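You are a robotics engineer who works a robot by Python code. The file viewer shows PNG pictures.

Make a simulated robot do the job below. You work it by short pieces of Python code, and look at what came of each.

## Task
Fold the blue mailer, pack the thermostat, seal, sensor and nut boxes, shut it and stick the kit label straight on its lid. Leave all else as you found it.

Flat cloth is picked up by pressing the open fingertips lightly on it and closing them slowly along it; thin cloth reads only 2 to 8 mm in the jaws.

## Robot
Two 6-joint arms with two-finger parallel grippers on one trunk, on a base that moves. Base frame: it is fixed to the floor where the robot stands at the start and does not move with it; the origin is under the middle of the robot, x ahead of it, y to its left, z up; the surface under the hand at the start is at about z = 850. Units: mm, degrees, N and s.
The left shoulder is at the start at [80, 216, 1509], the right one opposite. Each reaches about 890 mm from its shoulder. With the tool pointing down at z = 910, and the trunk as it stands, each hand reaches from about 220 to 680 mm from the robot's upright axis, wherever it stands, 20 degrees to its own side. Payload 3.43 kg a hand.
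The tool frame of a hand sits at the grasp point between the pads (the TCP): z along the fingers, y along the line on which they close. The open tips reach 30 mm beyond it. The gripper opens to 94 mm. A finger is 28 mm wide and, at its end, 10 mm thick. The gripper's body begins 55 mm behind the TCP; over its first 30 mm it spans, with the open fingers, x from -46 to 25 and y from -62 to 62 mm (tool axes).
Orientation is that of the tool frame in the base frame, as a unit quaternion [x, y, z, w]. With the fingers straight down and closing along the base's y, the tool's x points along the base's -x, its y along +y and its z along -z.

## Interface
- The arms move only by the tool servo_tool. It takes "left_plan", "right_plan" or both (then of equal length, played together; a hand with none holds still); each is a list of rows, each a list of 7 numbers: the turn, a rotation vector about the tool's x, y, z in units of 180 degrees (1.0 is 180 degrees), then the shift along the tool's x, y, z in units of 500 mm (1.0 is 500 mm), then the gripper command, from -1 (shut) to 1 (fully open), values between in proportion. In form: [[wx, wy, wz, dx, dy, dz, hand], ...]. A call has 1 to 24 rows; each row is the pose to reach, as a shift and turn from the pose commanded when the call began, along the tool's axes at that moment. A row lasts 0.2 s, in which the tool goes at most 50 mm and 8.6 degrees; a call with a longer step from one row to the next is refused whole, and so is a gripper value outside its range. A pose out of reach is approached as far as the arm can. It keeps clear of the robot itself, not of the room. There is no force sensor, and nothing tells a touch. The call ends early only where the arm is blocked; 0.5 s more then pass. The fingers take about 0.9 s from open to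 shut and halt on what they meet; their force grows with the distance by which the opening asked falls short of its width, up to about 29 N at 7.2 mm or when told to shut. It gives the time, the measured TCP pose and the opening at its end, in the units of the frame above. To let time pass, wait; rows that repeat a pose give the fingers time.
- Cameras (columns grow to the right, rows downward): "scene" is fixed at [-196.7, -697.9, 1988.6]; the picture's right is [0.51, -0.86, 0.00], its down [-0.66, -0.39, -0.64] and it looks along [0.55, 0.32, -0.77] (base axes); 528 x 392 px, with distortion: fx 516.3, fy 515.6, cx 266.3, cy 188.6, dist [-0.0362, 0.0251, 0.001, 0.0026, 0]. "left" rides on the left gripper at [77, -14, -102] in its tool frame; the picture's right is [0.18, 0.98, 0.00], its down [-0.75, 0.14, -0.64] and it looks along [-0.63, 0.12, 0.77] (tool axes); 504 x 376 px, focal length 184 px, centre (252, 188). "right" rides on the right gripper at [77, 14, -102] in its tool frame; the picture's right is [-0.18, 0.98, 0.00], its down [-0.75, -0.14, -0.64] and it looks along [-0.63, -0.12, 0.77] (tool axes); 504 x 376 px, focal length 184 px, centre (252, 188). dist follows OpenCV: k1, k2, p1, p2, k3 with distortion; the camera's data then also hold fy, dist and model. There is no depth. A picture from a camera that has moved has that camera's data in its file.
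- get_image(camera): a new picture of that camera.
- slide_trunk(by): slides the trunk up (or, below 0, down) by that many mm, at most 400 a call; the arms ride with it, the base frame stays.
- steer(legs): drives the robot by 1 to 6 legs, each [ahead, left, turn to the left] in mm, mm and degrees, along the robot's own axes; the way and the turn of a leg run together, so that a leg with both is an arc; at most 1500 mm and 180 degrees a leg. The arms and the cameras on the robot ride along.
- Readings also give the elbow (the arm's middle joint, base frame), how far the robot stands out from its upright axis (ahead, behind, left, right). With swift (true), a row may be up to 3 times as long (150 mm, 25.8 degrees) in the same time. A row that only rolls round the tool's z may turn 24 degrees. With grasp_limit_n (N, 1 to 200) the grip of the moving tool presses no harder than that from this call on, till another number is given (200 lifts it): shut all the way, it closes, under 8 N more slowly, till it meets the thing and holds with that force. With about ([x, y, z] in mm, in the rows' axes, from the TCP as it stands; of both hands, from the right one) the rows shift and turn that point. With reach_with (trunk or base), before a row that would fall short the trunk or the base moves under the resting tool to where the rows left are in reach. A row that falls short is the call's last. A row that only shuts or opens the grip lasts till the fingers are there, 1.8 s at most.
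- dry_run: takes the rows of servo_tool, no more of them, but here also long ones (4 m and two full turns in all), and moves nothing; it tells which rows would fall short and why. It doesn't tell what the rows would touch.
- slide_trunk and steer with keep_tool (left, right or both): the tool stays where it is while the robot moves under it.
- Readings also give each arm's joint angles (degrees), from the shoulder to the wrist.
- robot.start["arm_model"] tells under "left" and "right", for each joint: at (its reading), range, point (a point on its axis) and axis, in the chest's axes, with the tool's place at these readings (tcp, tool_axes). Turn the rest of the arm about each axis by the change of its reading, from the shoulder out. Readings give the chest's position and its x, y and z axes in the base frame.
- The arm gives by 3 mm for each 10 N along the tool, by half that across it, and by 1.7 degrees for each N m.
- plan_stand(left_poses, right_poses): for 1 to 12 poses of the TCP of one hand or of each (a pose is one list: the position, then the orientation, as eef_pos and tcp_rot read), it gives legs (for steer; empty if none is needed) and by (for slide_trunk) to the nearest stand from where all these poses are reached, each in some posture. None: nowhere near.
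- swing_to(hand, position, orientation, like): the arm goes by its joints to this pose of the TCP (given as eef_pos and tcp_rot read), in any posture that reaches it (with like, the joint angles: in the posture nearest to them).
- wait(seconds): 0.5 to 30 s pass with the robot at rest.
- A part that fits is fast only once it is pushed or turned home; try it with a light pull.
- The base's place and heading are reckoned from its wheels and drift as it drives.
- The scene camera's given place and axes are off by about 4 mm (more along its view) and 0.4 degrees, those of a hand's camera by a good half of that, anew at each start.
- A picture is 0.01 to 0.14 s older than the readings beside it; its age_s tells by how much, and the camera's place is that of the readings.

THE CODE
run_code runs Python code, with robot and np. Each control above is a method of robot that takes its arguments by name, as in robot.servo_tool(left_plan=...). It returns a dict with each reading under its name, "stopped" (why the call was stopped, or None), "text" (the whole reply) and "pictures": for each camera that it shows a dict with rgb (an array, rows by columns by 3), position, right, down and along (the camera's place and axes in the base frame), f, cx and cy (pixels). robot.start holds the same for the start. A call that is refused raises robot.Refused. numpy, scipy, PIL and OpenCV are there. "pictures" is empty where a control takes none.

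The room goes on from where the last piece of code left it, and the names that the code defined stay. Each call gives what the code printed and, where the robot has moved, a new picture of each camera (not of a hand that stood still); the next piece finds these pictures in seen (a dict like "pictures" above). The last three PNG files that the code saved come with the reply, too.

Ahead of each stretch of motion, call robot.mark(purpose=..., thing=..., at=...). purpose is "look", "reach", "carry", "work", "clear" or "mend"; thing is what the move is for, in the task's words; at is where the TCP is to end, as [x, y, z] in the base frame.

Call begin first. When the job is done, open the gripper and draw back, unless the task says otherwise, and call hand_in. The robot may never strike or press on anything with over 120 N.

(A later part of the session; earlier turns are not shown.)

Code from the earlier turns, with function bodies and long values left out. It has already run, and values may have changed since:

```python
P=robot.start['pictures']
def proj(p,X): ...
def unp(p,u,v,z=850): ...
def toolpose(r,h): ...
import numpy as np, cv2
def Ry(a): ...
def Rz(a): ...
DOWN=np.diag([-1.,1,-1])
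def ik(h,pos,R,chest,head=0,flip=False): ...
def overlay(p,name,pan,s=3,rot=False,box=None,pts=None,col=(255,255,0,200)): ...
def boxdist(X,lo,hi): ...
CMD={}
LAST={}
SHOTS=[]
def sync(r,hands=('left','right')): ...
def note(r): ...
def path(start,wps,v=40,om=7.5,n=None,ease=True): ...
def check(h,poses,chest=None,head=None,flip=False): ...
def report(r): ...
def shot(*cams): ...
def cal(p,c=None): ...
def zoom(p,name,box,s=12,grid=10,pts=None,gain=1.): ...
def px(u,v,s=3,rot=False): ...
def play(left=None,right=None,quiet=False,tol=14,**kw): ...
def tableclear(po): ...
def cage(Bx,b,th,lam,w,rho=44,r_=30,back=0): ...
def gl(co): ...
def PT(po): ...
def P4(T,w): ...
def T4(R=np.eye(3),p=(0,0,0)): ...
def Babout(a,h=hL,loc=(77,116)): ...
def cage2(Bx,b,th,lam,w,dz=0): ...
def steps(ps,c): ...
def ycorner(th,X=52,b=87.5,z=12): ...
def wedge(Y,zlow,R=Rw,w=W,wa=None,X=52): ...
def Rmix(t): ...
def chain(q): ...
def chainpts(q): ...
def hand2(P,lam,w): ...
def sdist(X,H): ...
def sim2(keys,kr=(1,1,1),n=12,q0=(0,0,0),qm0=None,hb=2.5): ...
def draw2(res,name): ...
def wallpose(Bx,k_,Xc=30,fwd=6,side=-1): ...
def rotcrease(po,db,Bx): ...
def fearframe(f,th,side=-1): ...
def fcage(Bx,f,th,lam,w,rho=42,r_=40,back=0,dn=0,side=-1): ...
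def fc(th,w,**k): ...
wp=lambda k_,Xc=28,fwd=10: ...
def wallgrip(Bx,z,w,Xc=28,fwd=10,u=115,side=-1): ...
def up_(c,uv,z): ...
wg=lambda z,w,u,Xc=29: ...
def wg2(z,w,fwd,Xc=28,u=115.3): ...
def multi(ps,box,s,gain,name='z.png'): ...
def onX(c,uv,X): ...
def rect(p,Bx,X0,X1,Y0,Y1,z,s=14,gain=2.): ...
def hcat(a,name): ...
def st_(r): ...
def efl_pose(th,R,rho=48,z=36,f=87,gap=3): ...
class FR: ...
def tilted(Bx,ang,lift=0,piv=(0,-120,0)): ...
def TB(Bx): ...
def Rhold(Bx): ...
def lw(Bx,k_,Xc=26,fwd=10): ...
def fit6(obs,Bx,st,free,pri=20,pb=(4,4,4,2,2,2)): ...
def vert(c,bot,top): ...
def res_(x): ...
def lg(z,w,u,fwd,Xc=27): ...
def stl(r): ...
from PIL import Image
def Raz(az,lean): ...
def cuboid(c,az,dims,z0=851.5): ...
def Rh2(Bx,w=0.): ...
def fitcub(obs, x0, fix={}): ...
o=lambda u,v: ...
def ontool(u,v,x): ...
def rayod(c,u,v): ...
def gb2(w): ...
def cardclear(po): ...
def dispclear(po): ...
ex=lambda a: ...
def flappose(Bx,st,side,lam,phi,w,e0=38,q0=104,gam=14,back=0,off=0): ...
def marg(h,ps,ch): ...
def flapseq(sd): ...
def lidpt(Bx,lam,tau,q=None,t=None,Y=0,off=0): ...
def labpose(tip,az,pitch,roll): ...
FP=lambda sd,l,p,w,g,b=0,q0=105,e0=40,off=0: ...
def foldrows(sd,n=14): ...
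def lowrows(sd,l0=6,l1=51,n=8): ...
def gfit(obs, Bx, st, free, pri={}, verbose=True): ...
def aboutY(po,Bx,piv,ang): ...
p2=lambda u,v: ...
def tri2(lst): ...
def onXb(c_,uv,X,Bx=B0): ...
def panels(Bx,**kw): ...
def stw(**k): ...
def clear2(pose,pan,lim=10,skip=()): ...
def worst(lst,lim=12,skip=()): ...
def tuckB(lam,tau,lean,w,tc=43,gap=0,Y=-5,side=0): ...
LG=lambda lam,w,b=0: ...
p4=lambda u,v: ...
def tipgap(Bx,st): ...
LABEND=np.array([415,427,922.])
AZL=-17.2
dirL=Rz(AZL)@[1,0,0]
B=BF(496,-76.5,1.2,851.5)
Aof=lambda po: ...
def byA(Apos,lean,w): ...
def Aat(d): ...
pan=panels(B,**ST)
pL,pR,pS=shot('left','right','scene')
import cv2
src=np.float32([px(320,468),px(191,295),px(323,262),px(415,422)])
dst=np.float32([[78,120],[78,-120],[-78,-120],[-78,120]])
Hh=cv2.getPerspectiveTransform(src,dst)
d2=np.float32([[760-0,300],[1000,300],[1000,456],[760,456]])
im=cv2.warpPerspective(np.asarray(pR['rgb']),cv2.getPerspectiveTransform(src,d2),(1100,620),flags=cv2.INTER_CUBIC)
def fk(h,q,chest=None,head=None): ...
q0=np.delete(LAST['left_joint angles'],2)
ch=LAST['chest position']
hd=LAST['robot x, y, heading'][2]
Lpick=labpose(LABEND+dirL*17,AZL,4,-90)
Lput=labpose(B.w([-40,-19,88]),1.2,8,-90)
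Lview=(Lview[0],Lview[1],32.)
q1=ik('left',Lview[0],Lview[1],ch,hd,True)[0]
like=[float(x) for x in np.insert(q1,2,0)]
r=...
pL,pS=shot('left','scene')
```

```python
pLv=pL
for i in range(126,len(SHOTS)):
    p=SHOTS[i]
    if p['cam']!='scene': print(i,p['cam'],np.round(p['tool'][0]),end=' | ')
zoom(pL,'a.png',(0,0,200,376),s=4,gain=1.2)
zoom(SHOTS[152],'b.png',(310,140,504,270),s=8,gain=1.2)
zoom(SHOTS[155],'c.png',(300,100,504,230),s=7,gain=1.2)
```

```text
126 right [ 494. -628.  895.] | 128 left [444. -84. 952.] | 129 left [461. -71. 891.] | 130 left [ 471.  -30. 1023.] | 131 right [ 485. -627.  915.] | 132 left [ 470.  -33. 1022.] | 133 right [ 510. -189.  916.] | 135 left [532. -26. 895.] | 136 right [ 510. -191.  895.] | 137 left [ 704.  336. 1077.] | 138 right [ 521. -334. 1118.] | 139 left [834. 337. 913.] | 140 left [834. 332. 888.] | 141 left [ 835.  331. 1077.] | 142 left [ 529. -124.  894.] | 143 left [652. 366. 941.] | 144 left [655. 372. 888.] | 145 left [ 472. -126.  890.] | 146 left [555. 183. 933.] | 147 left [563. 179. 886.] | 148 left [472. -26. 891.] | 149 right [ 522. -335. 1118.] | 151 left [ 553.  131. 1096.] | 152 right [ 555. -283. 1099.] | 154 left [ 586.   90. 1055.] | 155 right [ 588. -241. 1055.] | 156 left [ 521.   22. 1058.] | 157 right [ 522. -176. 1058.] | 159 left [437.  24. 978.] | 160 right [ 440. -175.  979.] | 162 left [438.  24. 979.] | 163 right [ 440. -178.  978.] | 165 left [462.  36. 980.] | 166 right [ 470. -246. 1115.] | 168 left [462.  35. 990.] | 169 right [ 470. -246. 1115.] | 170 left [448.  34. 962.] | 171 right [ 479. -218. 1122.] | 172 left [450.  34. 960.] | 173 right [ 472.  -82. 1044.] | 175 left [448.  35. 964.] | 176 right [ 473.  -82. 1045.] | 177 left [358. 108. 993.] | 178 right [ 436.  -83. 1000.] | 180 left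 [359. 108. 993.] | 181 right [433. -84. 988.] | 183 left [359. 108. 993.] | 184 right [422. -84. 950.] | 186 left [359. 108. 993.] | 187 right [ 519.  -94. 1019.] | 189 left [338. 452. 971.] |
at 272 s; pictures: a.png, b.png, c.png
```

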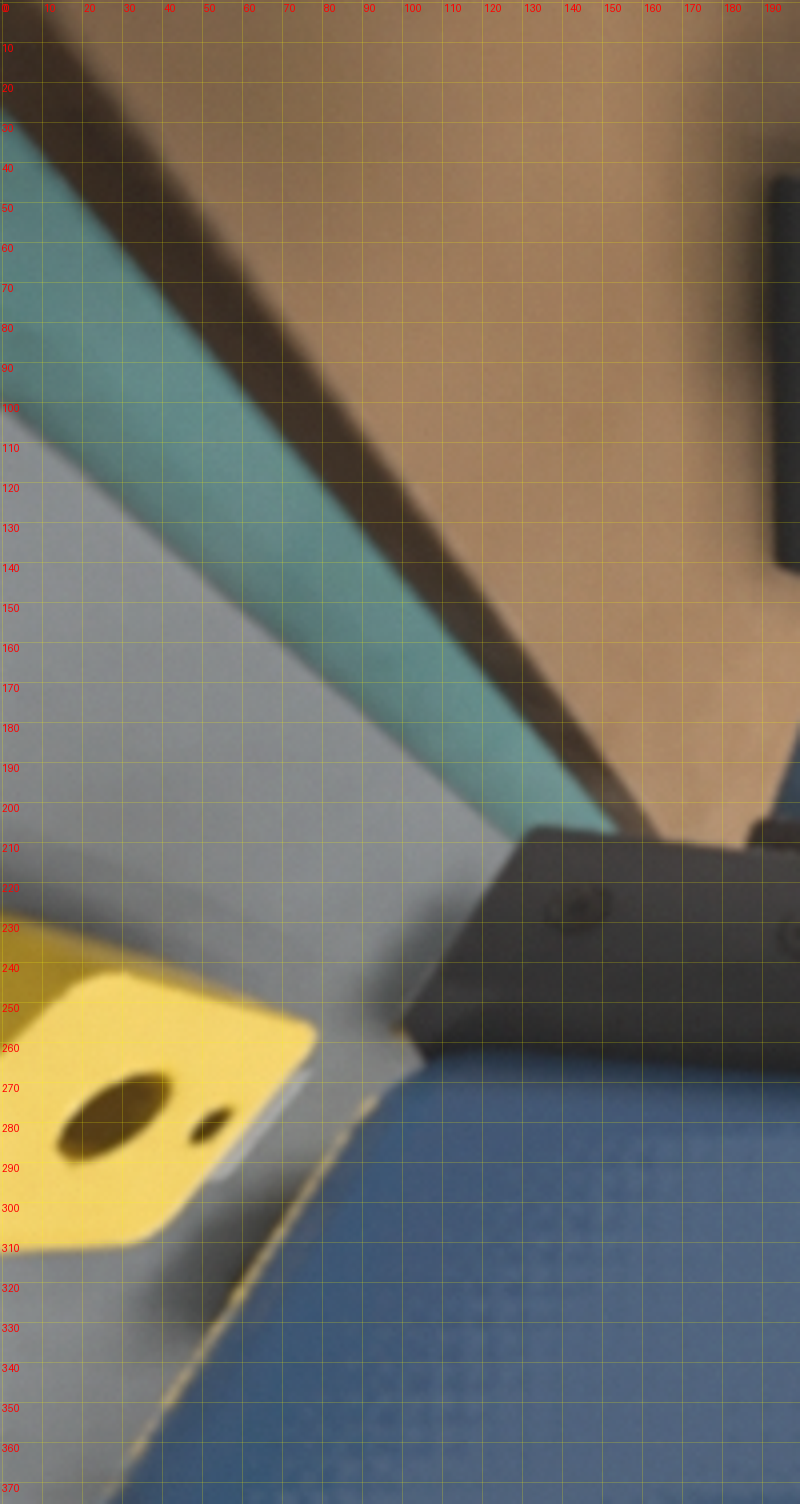

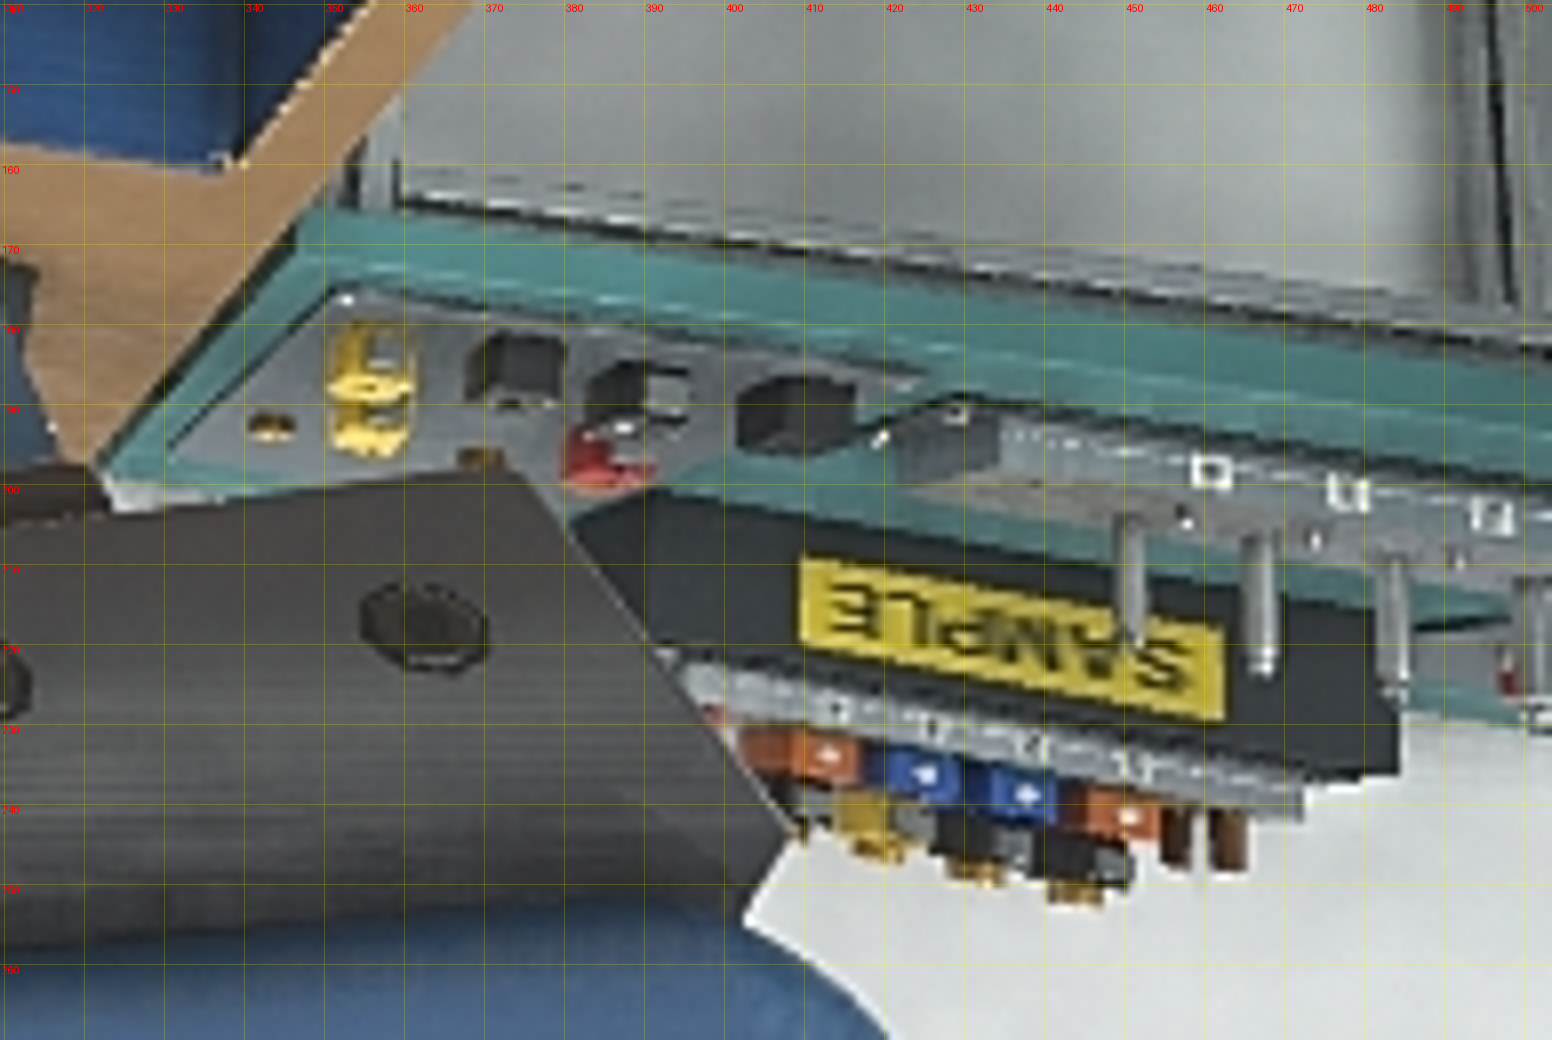

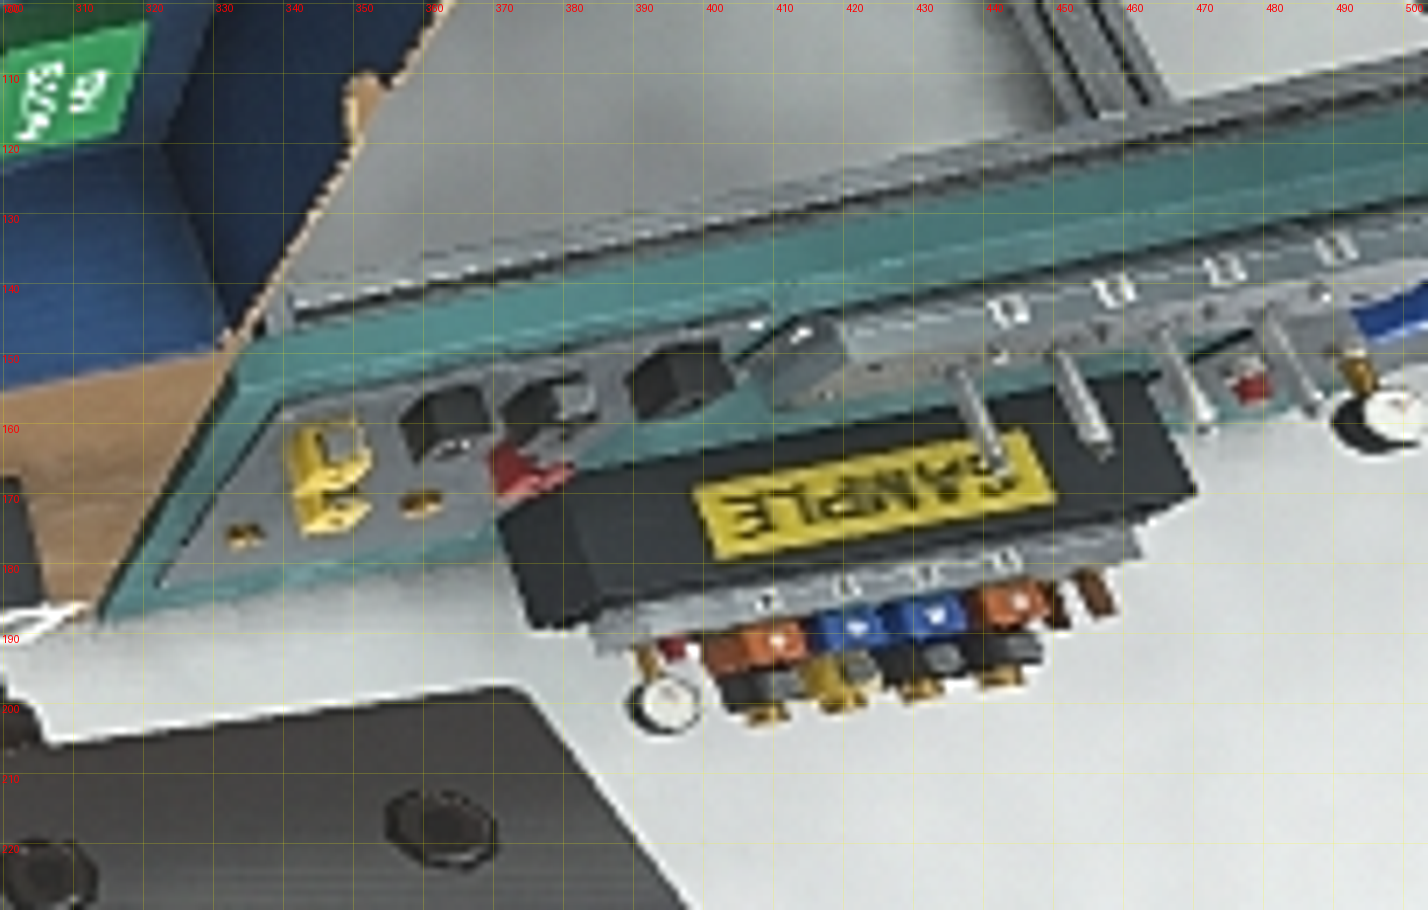

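```python
zoom(SHOTS[128],'a.png',(404,165,504,285),s=9,gain=1.2)
zoom(SHOTS[187],'b.png',(380,215,504,376),s=7,gain=1.2)
zoom(P['scene'],'c.png',(0,150,110,290),s=8,gain=1.3)
c152,c155,c128,c189=[cal(SHOTS[i]) for i in (152,155,128,189)]
print('bench corner',tri2([(c152,(347,171.5)),(c155,(334,154.5)),(c128,(424,213.5))]).round())
for z in (830,850):
    print(z,'corner',unp(c152,347,171.5,z).round(),unp(c155,334,154.5,z).round(),unp(c128,424,213.5,z).round(),'edge',unp(c152,500,193,z).round(),unp(c155,500,122,z).round(),unp(c152,322,199,z).round(), 'L', unp(c189,0,27,z).round(),unp(c189,152,205,z).round())
```

```text
bench corner [322. 326. 832.]
830 corner [323. 332. 830.] [322. 319. 830.] [320. 342. 830.] edge [-153.  311.  830.] [-224.  299.  830.] [304. 878. 830.] L [336. 511. 830.] [344. 307. 830.]
850 corner [337. 283. 850.] [341. 268. 850.] [325. 292. 850.] edge [-108.  264.  850.] [-164.  250.  850.] [319. 793. 850.] L [327. 517. 850.] [334. 339. 850.]
at 272 s; pictures: a.png, b.png, c.png
```

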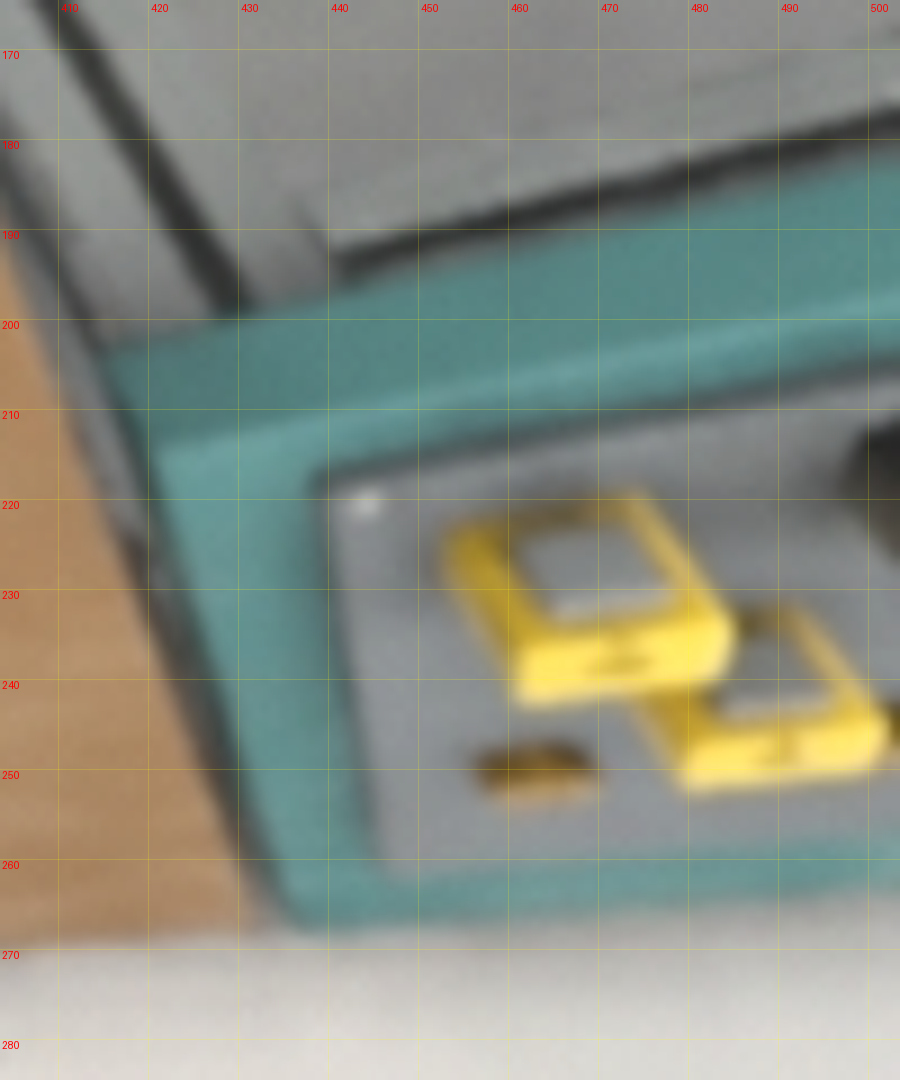

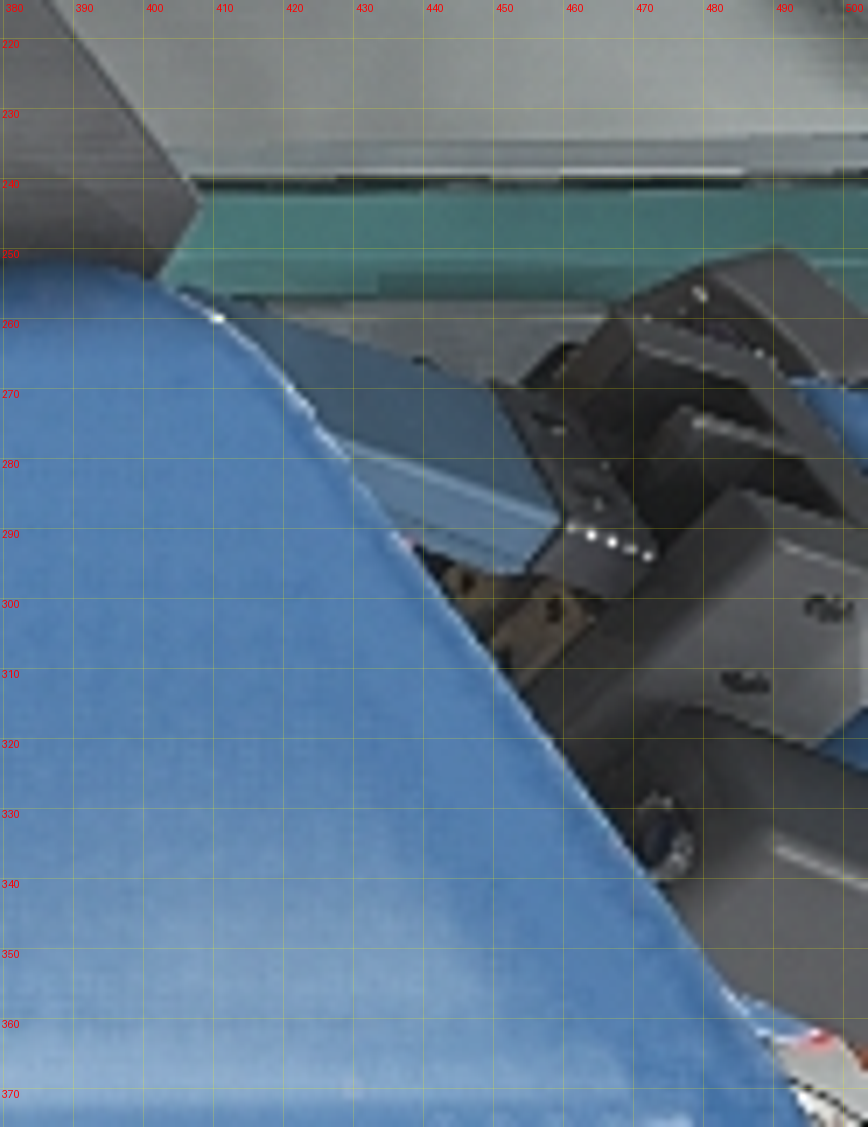

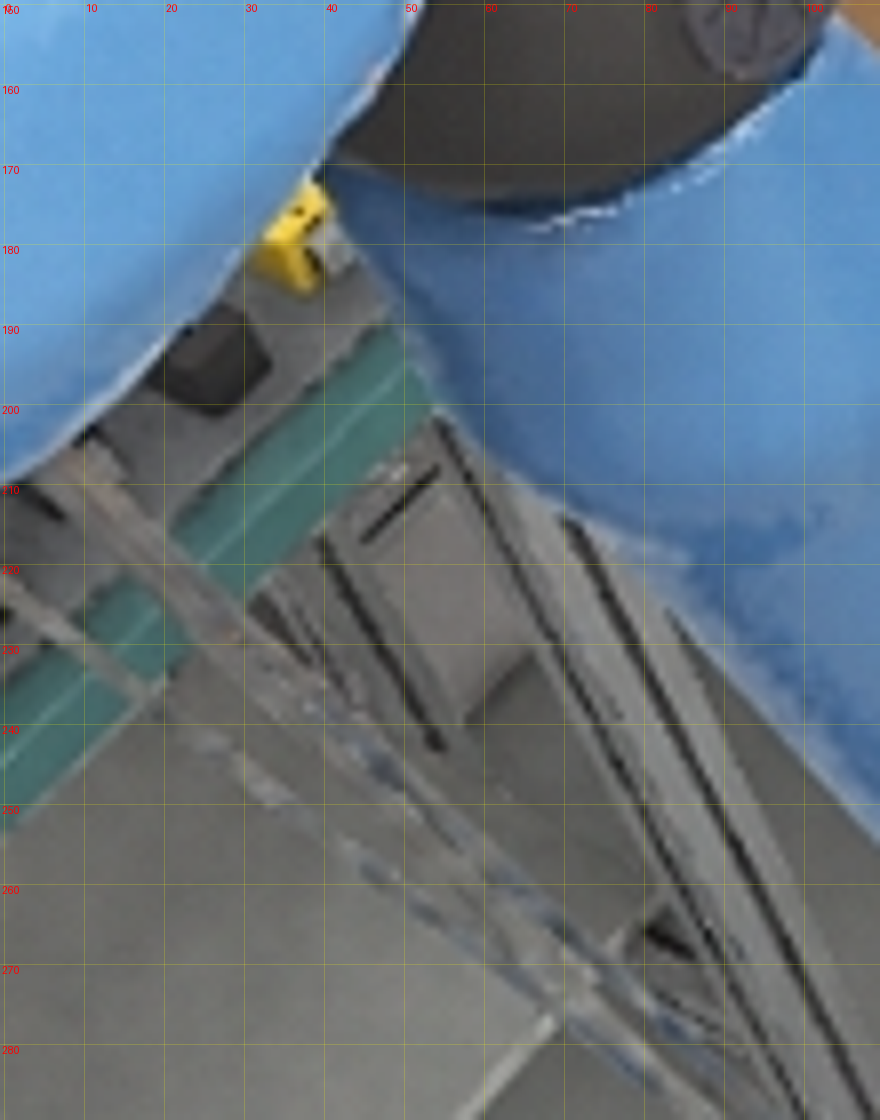

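```python
print('coil1 top',tri2([(c128,(472,238.3)),(c152,(355.5,188)),(c155,(347,166.5))]).round())
print('coil2 top',tri2([(c128,(490,248)),(c152,(355.5,194.5)),(c189,(28,279))]).round(),tri2([(c128,(490,248)),(c189,(28,279))]).round())
def vtop(c_,bot,top,z0=836):
    b=unp(c_,*bot,z0); o_,d_=rayod(c_,*top); t=((b[:2]-o_[:2])@d_[:2])/(d_[:2]@d_[:2]); return b.round(),round((o_+d_*t)[2])
for nme,b,t in [('coil1',(356,180),(355.5,187)),('black1',(374,181.5),(374,189)),('black2',(390,185),(388,192)),('black3',(410,186.5),(409,194)),('red',(383,193),(384,199)),('manifold end',(433,189.5),(433,198)),('stud1',(451,195),(451.5,219.5)),('sample base l',(393,200.5),(392,221)),('sample base r',(481,216),(484,236.5)),('sample top',(415,204),(418,247))]:
    print(nme,vtop(c152,b,t))
for z in (880,885,890): print(z,[unp(c189,*uv,z).round() for uv in [(78,257),(25,242),(35,310),(28,279)]])
# label corners
cs=cal(P['left']); c143=cal(SHOTS[143])
print('near right',tri2([(cs,px(346,92)),(c189,(232,154.5))]).round(1))
print('near left',tri2([(cs,px(546,205)),(c189,(240.5,86.3))]).round(1))
print('far left',tri2([(cs,px(491,427)),(c189,(268,75)),(c143,px(1235,535))]).round(1))
print('far right',tri2([(cs,px(329,357)),(c189,(258,126)),(c143,px(1490,180))]).round(1))
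print('bar left',tri2([(cs,px(557,277)),(c189,(250,70))]).round(1),'disp near left bottom',unp(c189,192,44,851.5).round(),'near right bottom',unp(c189,193,140.5,851.5).round())
```

```text
coil1 top [274. 359. 882.]
coil2 top [243. 445. 886.] [241. 445. 888.]
coil1 (array([266., 394., 836.]), 867)
black1 (array([204., 378., 836.]), 868)
black2 (array([140., 388., 836.]), 866)
black3 (array([ 79., 369., 836.]), 867)
red (array([108., 506., 836.]), 864)
manifold end (array([  7., 362., 836.]), 869)
stud1 (array([-72., 389., 836.]), 931)
sample base l (array([ 18., 598., 836.]), 940)
sample base r (array([-347.,  597.,  836.]), 929)
sample top (array([-75., 591., 836.]), 1039)
880 [array([258., 419., 880.]), array([257., 456., 880.]), array([227., 417., 880.]), array([242., 437., 880.])]
885 [array([258., 426., 885.]), array([257., 460., 885.]), array([229., 424., 885.]), array([243., 443., 885.])]
890 [array([259., 432., 890.]), array([258., 465., 890.]), array([231., 430., 890.]), array([244., 449., 890.])]
Traceback (most recent call last):
  File "code221", line 9, in <module>
    cs=cal(P['left']); c143=cal(SHOTS[143])
  File "code15", line 5, in cal
    if p['cam']=='scene': return p
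       ~^^^^^^^
KeyError: 'cam'
at 272 s; pictures: none, as the robot has not moved
```

```python
ps=dict(P['left']); ps['cam']='left'; ps['tool']=toolpose(robot.start,'left'); cs=cal(ps); c143=cal(SHOTS[143])
def trires(l):
    X=tri2(l); return X.round(1),[np.round(np.ravel(proj(c_,X[None]))-uv,1) for c_,uv in l]
print('near right',trires([(cs,px(346,92)),(c189,(232,154.5))]))
print('near left',trires([(cs,px(546,205)),(c189,(240.5,86.3))]))
print('far left',trires([(cs,px(491,427)),(c189,(268,75)),(c143,px(1235,535))]))
print('far right',trires([(cs,px(329,357)),(c189,(258,126)),(c143,px(1490,180))]))
print('bar left',trires([(cs,px(557,277)),(c189,(250,70))]),'disp near left bottom',unp(c189,192,44,851.5).round(),'near right bottom',unp(c189,193,140.5,851.5).round())
for z in (918,922,926): print(z,[unp(cs,*px(*q),z).round() for q in [(346,92),(546,205),(491,427),(329,357),(312,146),(557,268),(289,158),(565,295)]])
print(c189['position'],cs['position'])
zoom(pLv,'a.png',(205,45,295,175),s=9,gain=1.1)
```

```text
near right (array([413.7, 386.8, 924.9]), [array([-0.2, -0.2]), array([-0. , -0.2])])
near left (array([437.3, 459.8, 923.2]), [array([-0.2, -0.1]), array([ 0. , -0.4])])
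far left (array([544.5, 426.1, 926.8]), [array([-0.4, -1.6]), array([0.5, 0.4]), array([-3.5,  1.8])])
far right (array([521.9, 351.3, 927.7]), [array([-0.8, -0.6]), array([-0.3,  1. ]), array([-7.8,  6.8])])
bar left (array([465.5, 463.3, 922.7]), [array([-0.1, -0. ]), array([-0. , -0.2])]) disp near left bottom [474. 469. 852.] near right bottom [440. 358. 852.]
918 [array([415., 383., 918.]), array([438., 459., 918.]), array([552., 423., 918.]), array([527., 346., 918.]), array([435., 365., 918.]), array([463., 462., 918.]), array([442., 354., 918.]), array([474., 466., 918.])]
922 [array([414., 385., 922.]), array([438., 460., 922.]), array([550., 424., 922.]), array([525., 348., 922.]), array([435., 367., 922.]), array([462., 463., 922.]), array([441., 357., 922.]), array([473., 467., 922.])]
926 [array([414., 388., 926.]), array([437., 461., 926.]), array([548., 426., 926.]), array([523., 351., 926.]), array([434., 370., 926.]), array([461., 465., 926.]), array([440., 359., 926.]), array([472., 468., 926.])]
[264.90502569 556.72712595 985.39273599] [ 386.21366922  541.1524414  1205.98826818]
at 272 s; pictures: a.png
```

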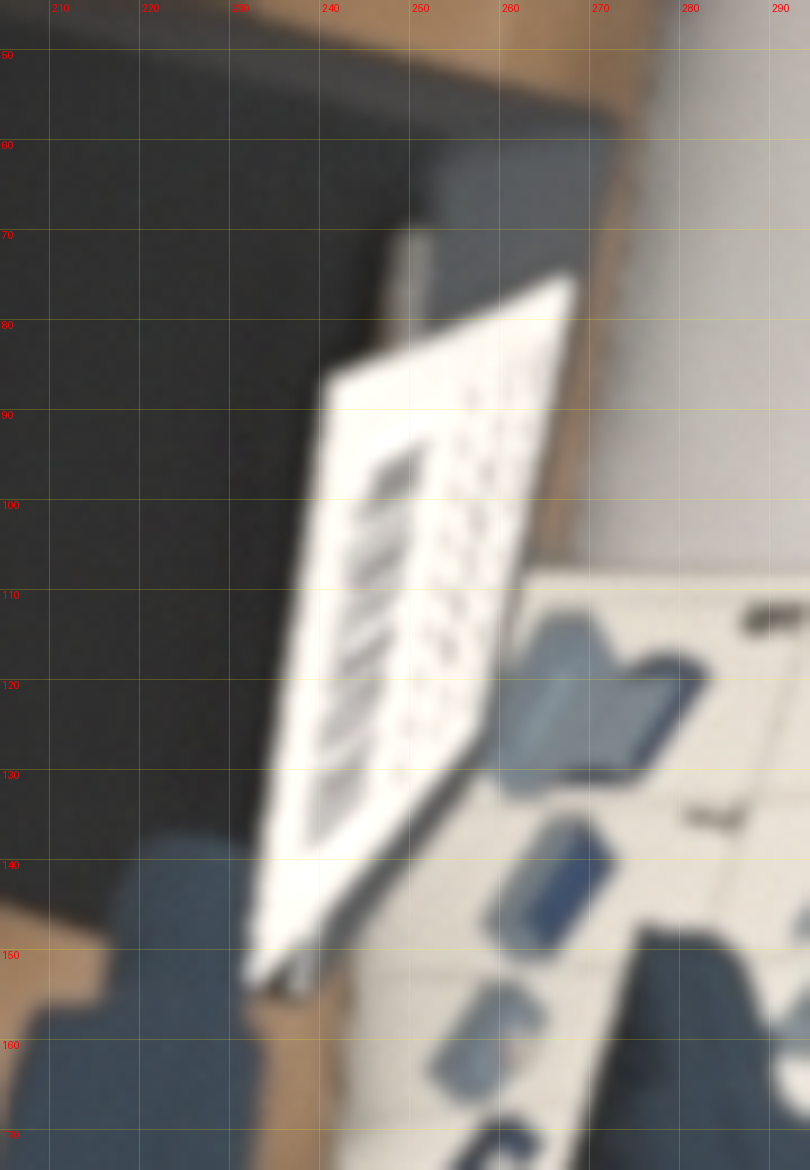

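```python
LABEND=np.array([425.5,423.3,924.]); AZL=-17.8; dirL=Rz(AZL)@[1,0,0]
def blk(c_,h,z): return [[c_[0]+a,c_[1]+b,z] for a in np.linspace(-h,h,7) for b in np.linspace(-h,h,7)]
BENCH=np.array(blk((243,443),26,890)+blk((272,365),26,888)+blk((204,378),28,888)+blk((140,388),28,888)+blk((79,369),28,888)+blk((108,506),30,888)+[[x,y,940] for x in range(-350,40,15) for y in (585,620,660)]+[[x,y,1045] for x in range(-350,0,15) for y in (585,620,660)]+[[x,385,935] for x in range(-350,-50,15)])
def benchclear(po):
    X=(BENCH-po[0])@po[1]
    g=gb2(po[2]); g['wrist']=([-45,-45,-180],[45,45,-135])
    a=min((round(float(boxdist(X,lo,hi).min()),1),k) for k,(lo,hi) in g.items())
    b=(round(float(np.linalg.norm(X-[0,0,-205],axis=1).min()-58),1),'ball')
    return min(a,b)
PIT=11
Lpick=labpose(LABEND+dirL*15-[0,0,1.4],AZL,PIT,-90); Lpick=(Lpick[0],Lpick[1],24.)
Lpre=(Lpick[0]-dirL*26+[0,0,2],Lpick[1],30.)
CMD['left']=(CMD['left'][0],CMD['left'][1],31.4); CMD['right']=(CMD['right'][0],CMD['right'][1],24.)
pl=path(CMD['left'],[Lpre,Lpick],n=5); pl=[(p,R_,w) for (p,R_,_),w in zip(pl,[31.4,31.4,31.4,28,24])]
for p in pl: print((p[0]+p[1][:,2]*30).round(1),benchclear(p),tableclear(p))
Q=check('left',pl,flip=True)
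assert min(benchclear(p)[0] for p in pl)>12
r=play(left=pl)
pL=shot('left')
LABP=np.array([[413.7,386.8,924.5],[437.3,459.8,923.5],[548,425,924],[524,351,924]])
overlay(cal(pL),'a.png',{'l':(LABP,)},s=6,box=(140,20,340,230))
```

```text
[375.2 439.9 955.3] (43.5, 'body') 79.5
[392.4 434.1 942. ] (31.0, 'body') 66.0
[409.7 428.4 928.7] (16.8, 'body2') 52.4
[430.  421.9 923.4] (14.2, 'body2') 27.7
[439.8 418.7 922.6] (15.4, 'body2') 27.0
left 5 rows; d max 634 min margin 34.8 q min [  55.    4.   57. -105.   71.  -20.] max [ 65.  11.  75. -94.  80.  -8.] step 7.0
left tcp [412.2 426.5 927.3] err [ 0.5 -1.2 -1. ] rot err [-0.2 -0.1 -0.1] w 24.1 q [ 56.  11.  56. -94.  71. -20.]
right tcp [ 518.7  -93.8 1019. ] err [-0.1  0.1  0. ] rot err [0. 0. 0.] w 24.1 q [ -19.   26.   81.   -2. -100.  -72.]
t 274.2 chest [-71.7, -44.6, 1472.2] stopped None
at 274 s; pictures: scene, left, a.png
```

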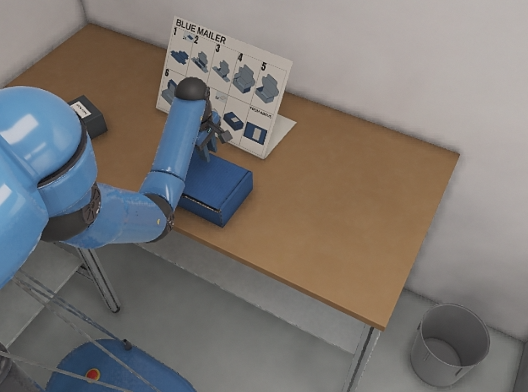

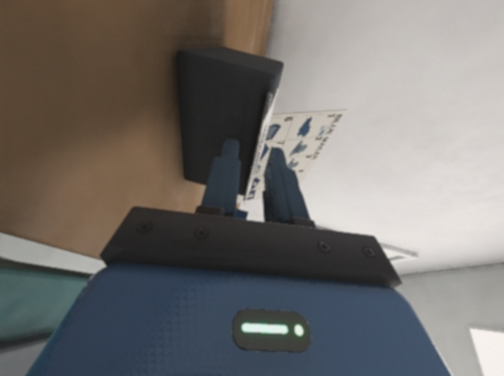

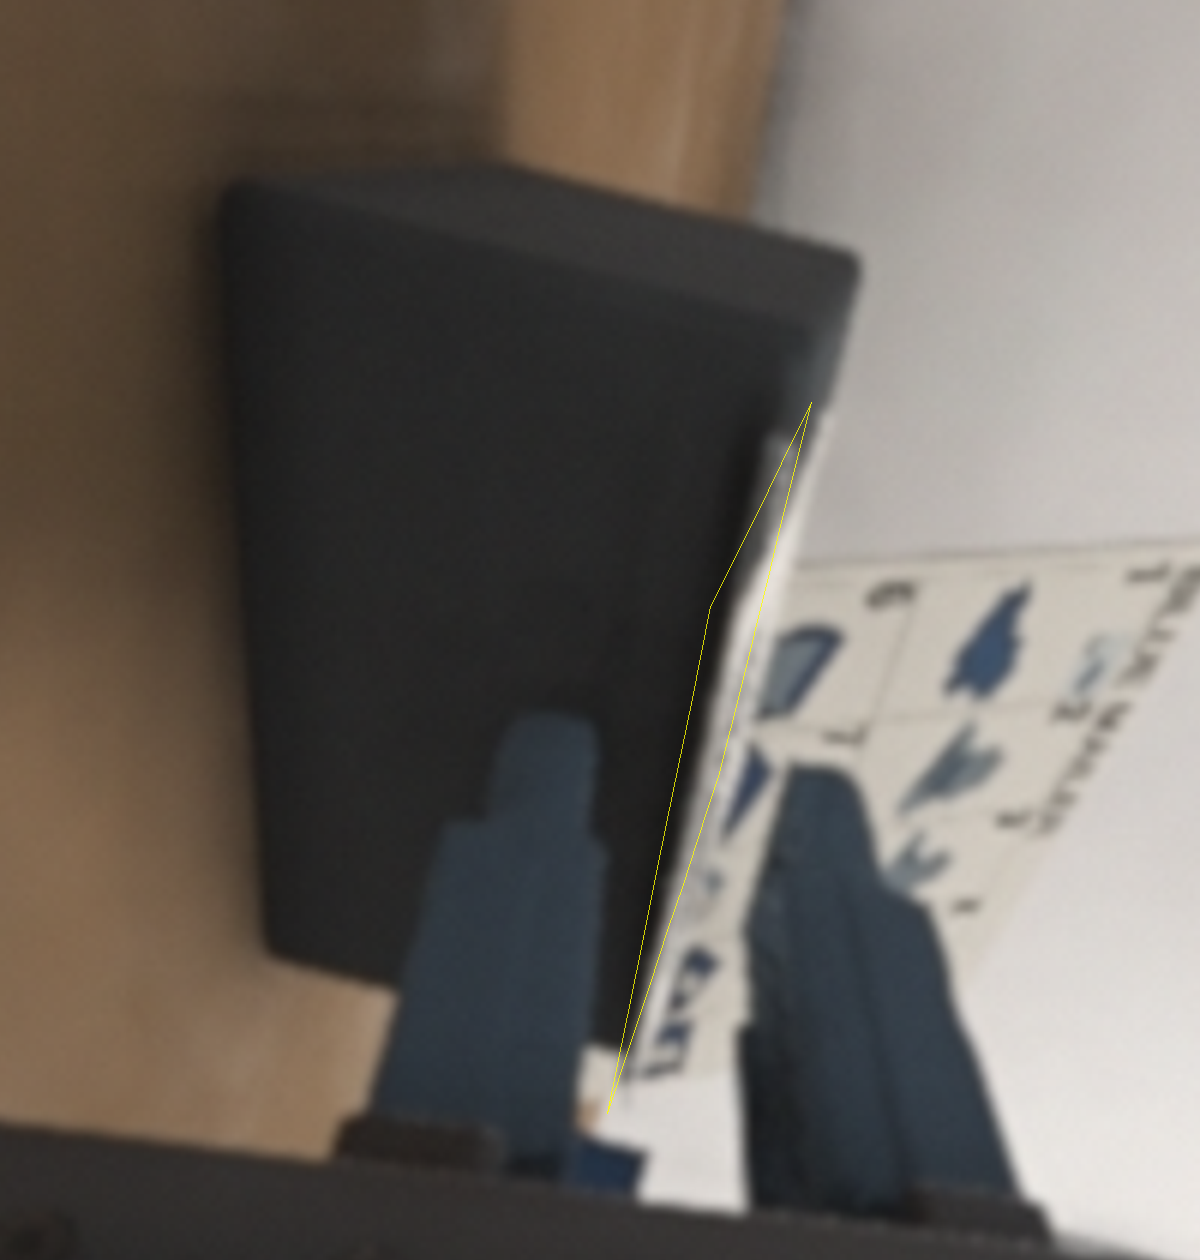

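```python
sync(LAST,['left']); L0=CMD['left']; CMD['left']=(L0[0],L0[1],24.)
g=(L0[0]+[0,1,3.5],Lpick[1],14.)
r=play(left=[g],quiet=True)
r=play(left=[(g[0],g[1],0.)],grasp_limit_n=20)
pL,pS=shot('left','scene')
overlay(cal(pL),'a.png',{'l':(LABP+[0,0,2.8],)},s=6,box=(140,20,340,230))
```

```text
left tcp [411.9 427.9 934.8] err [-0.3  0.4  4. ] rot err [ 0.1 -0.9  0. ] w 0.4 q [ 56.  11.  57. -94.  72. -20.]
right tcp [ 516.2  -94.6 1017.5] err [-2.6 -0.7 -1.5] rot err [ 0.   0.  -0.2] w 24.1 q [ -19.   26.   81.   -2. -100.  -72.]
t 275.8 chest [-73.1, -46.6, 1472.1] stopped None
at 276 s; pictures: scene, left, a.png
```

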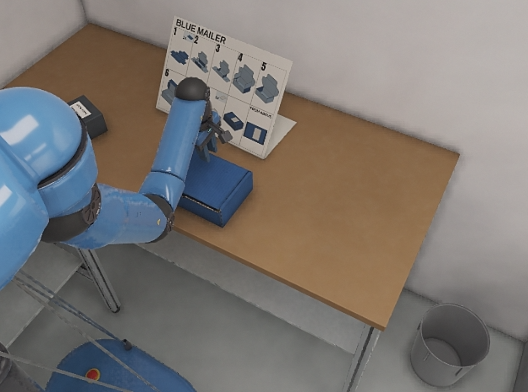

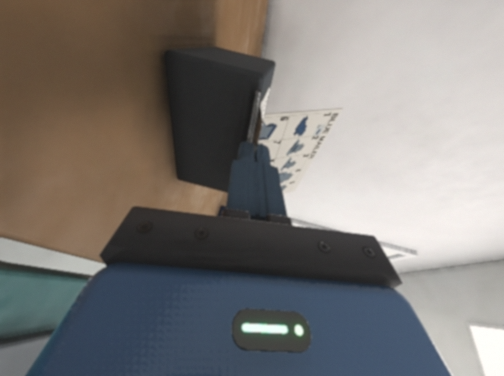

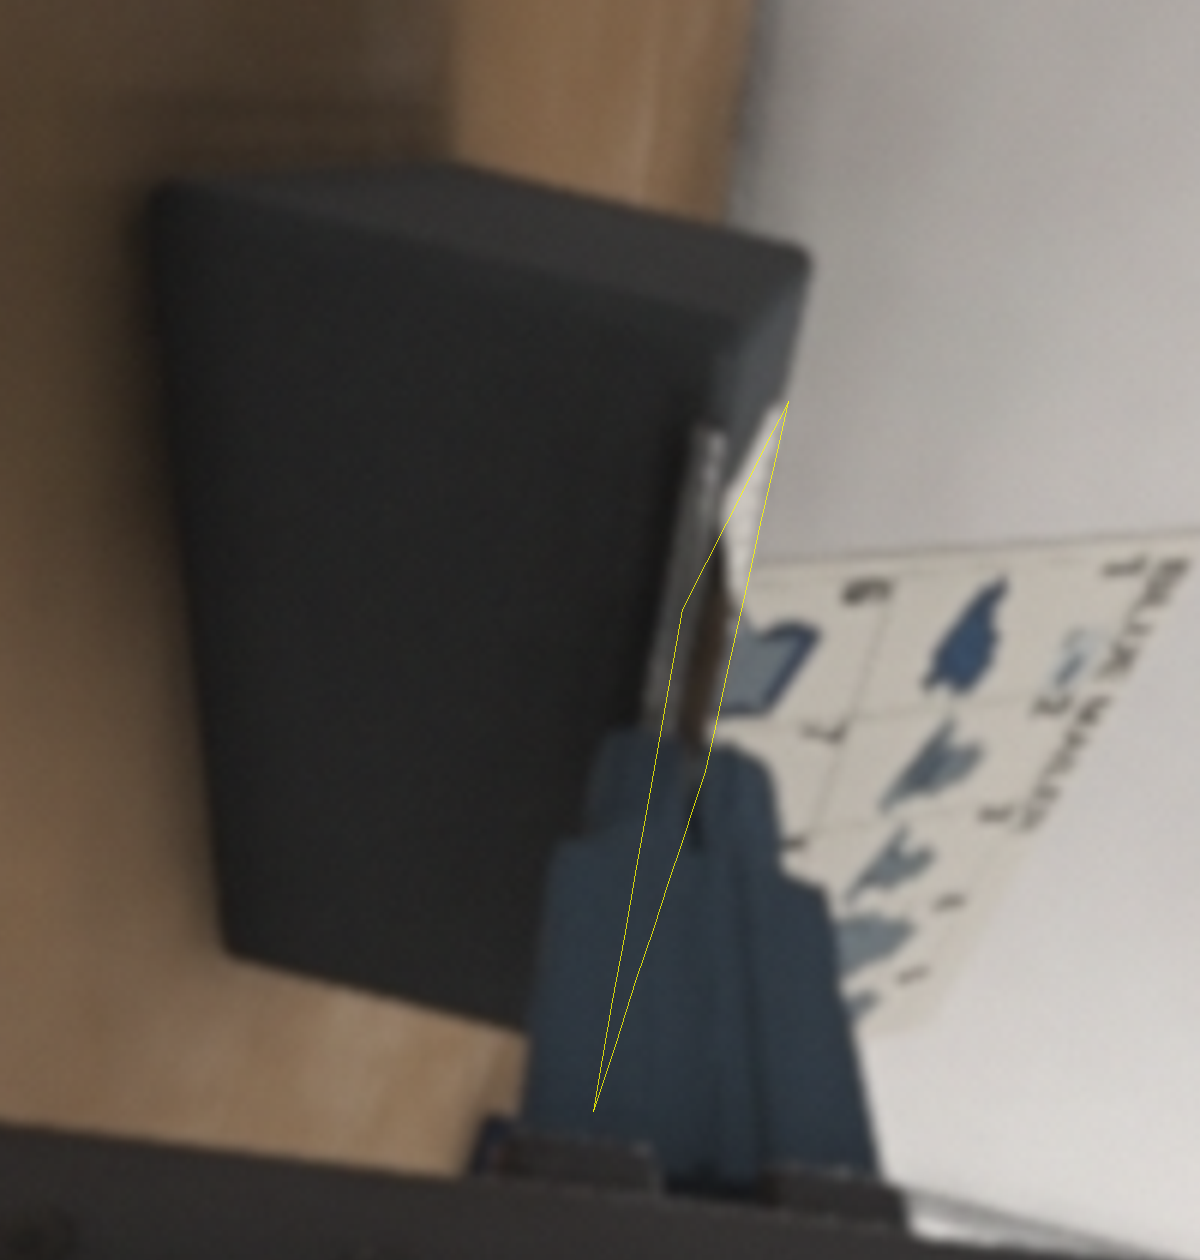

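```python
sync(LAST); L0=(CMD['left'][0],CMD['left'][1],0.); CMD['left']=L0; CMD['right']=(CMD['right'][0],CMD['right'][1],24.)
pLg=pL
pl=[(L0[0]+dirL*f+[0,0,u],L0[1],0.) for f,u in ((1.5,7),(4.5,20),(8,35),(12,50),(14,62))]
robot.mark(purpose='carry',thing='kit label',at=[float(x) for x in Lput[0].round()])
r=play(left=pl)
pL,pS,pR=shot('left','scene','right')
zoom(pL,'a.png',(120,20,340,230),s=6,gain=1.3); zoom(pS,'b.png',(50,70,150,160),s=9,gain=1.3)
```

```text
left tcp [424.7 422.8 992.8] err [-0.5 -0.8 -4. ] rot err [ 0.2  0.8 -0.1] w 0.3 q [ 54.   7.  75. -99.  71.  -6.]
right tcp [ 518.1  -94.1 1018.1] err [1.9 0.5 0.6] rot err [-0.  -0.   0.2] w 24.1 q [ -19.   26.   81.   -2. -100.  -72.]
t 277.3 chest [-71.5, -45.1, 1472.8] stopped None
at 277 s; pictures: scene, left, a.png, b.png
```

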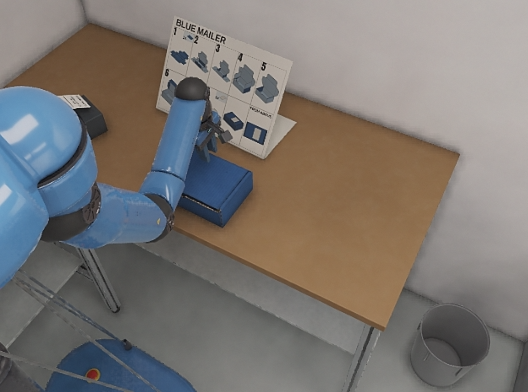

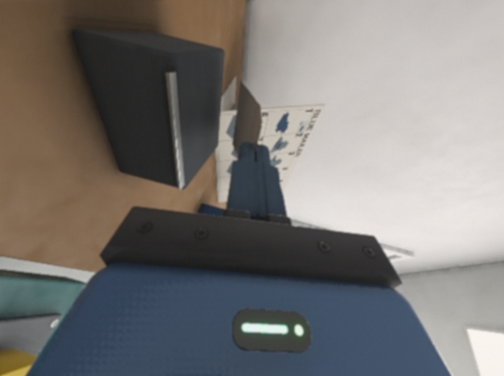

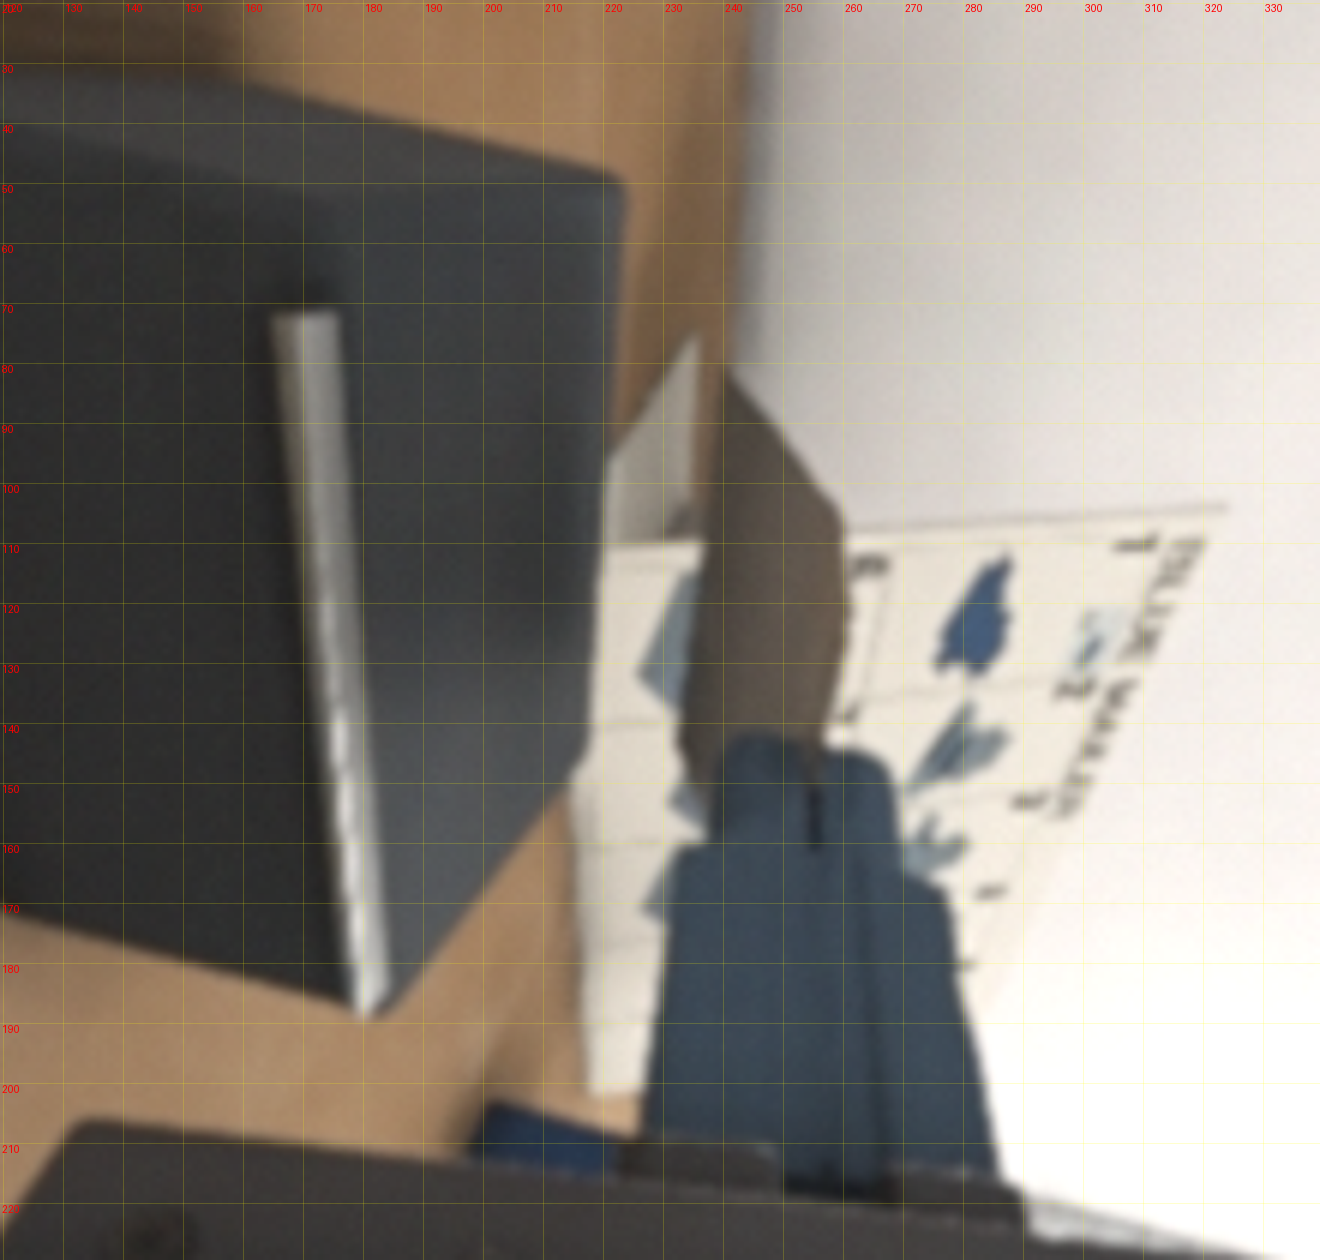

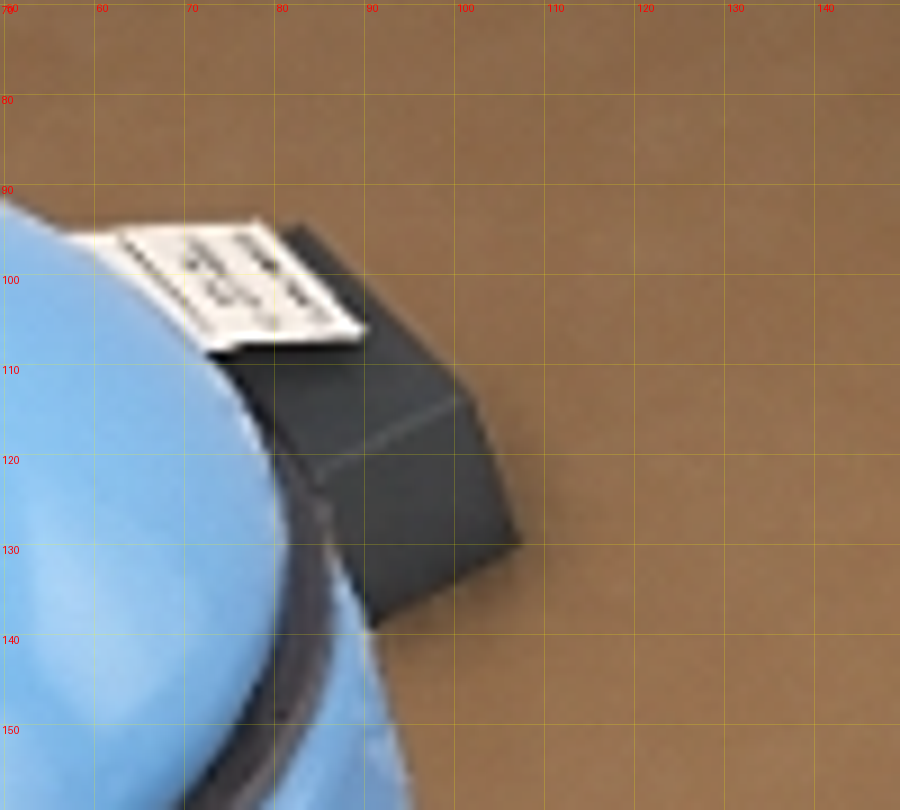

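```python
c=cal(pL); tp,tR=pL['tool']
def onplane_tool(c_,uv,x,tp,tR):
    o_,d_=rayod(c_,*uv); o2=tR.T@(o_-tp); d2=tR.T@d_; return (o2+d2*(x-o2[0])/d2[0]).round(1)
for x in (36,38.5,41):
    print(x,'far left',onplane_tool(c,(240.7,80.5),x,tp,tR),'edge',onplane_tool(c,(259,104),x,tp,tR),onplane_tool(c,(260.5,125),x,tp,tR),'far right',onplane_tool(c,(232,143),x-77,tp,tR))
print(tR.round(2))
```

```text
36 far left [ 36.  -18.5 139.6] edge [36.   0.1 60.7] [36.  -0.5 14.9] far right [-41.  -19.2 135.4]
38.5 far left [ 38.5 -18.3 125.6] edge [38.5 -0.7 51.4] [38.5 -1.3  8.1] far right [-38.5 -19.1 130.5]
41 far left [ 41.  -18.1 111.7] edge [41.  -1.6 42. ] [41.  -2.1  1.4] far right [-36.  -19.  125.6]
[[ 0.31  0.18  0.93]
 [ 0.95 -0.06 -0.3 ]
 [ 0.01  0.98 -0.19]]
at 277 s; pictures: none, as the robot has not moved
```

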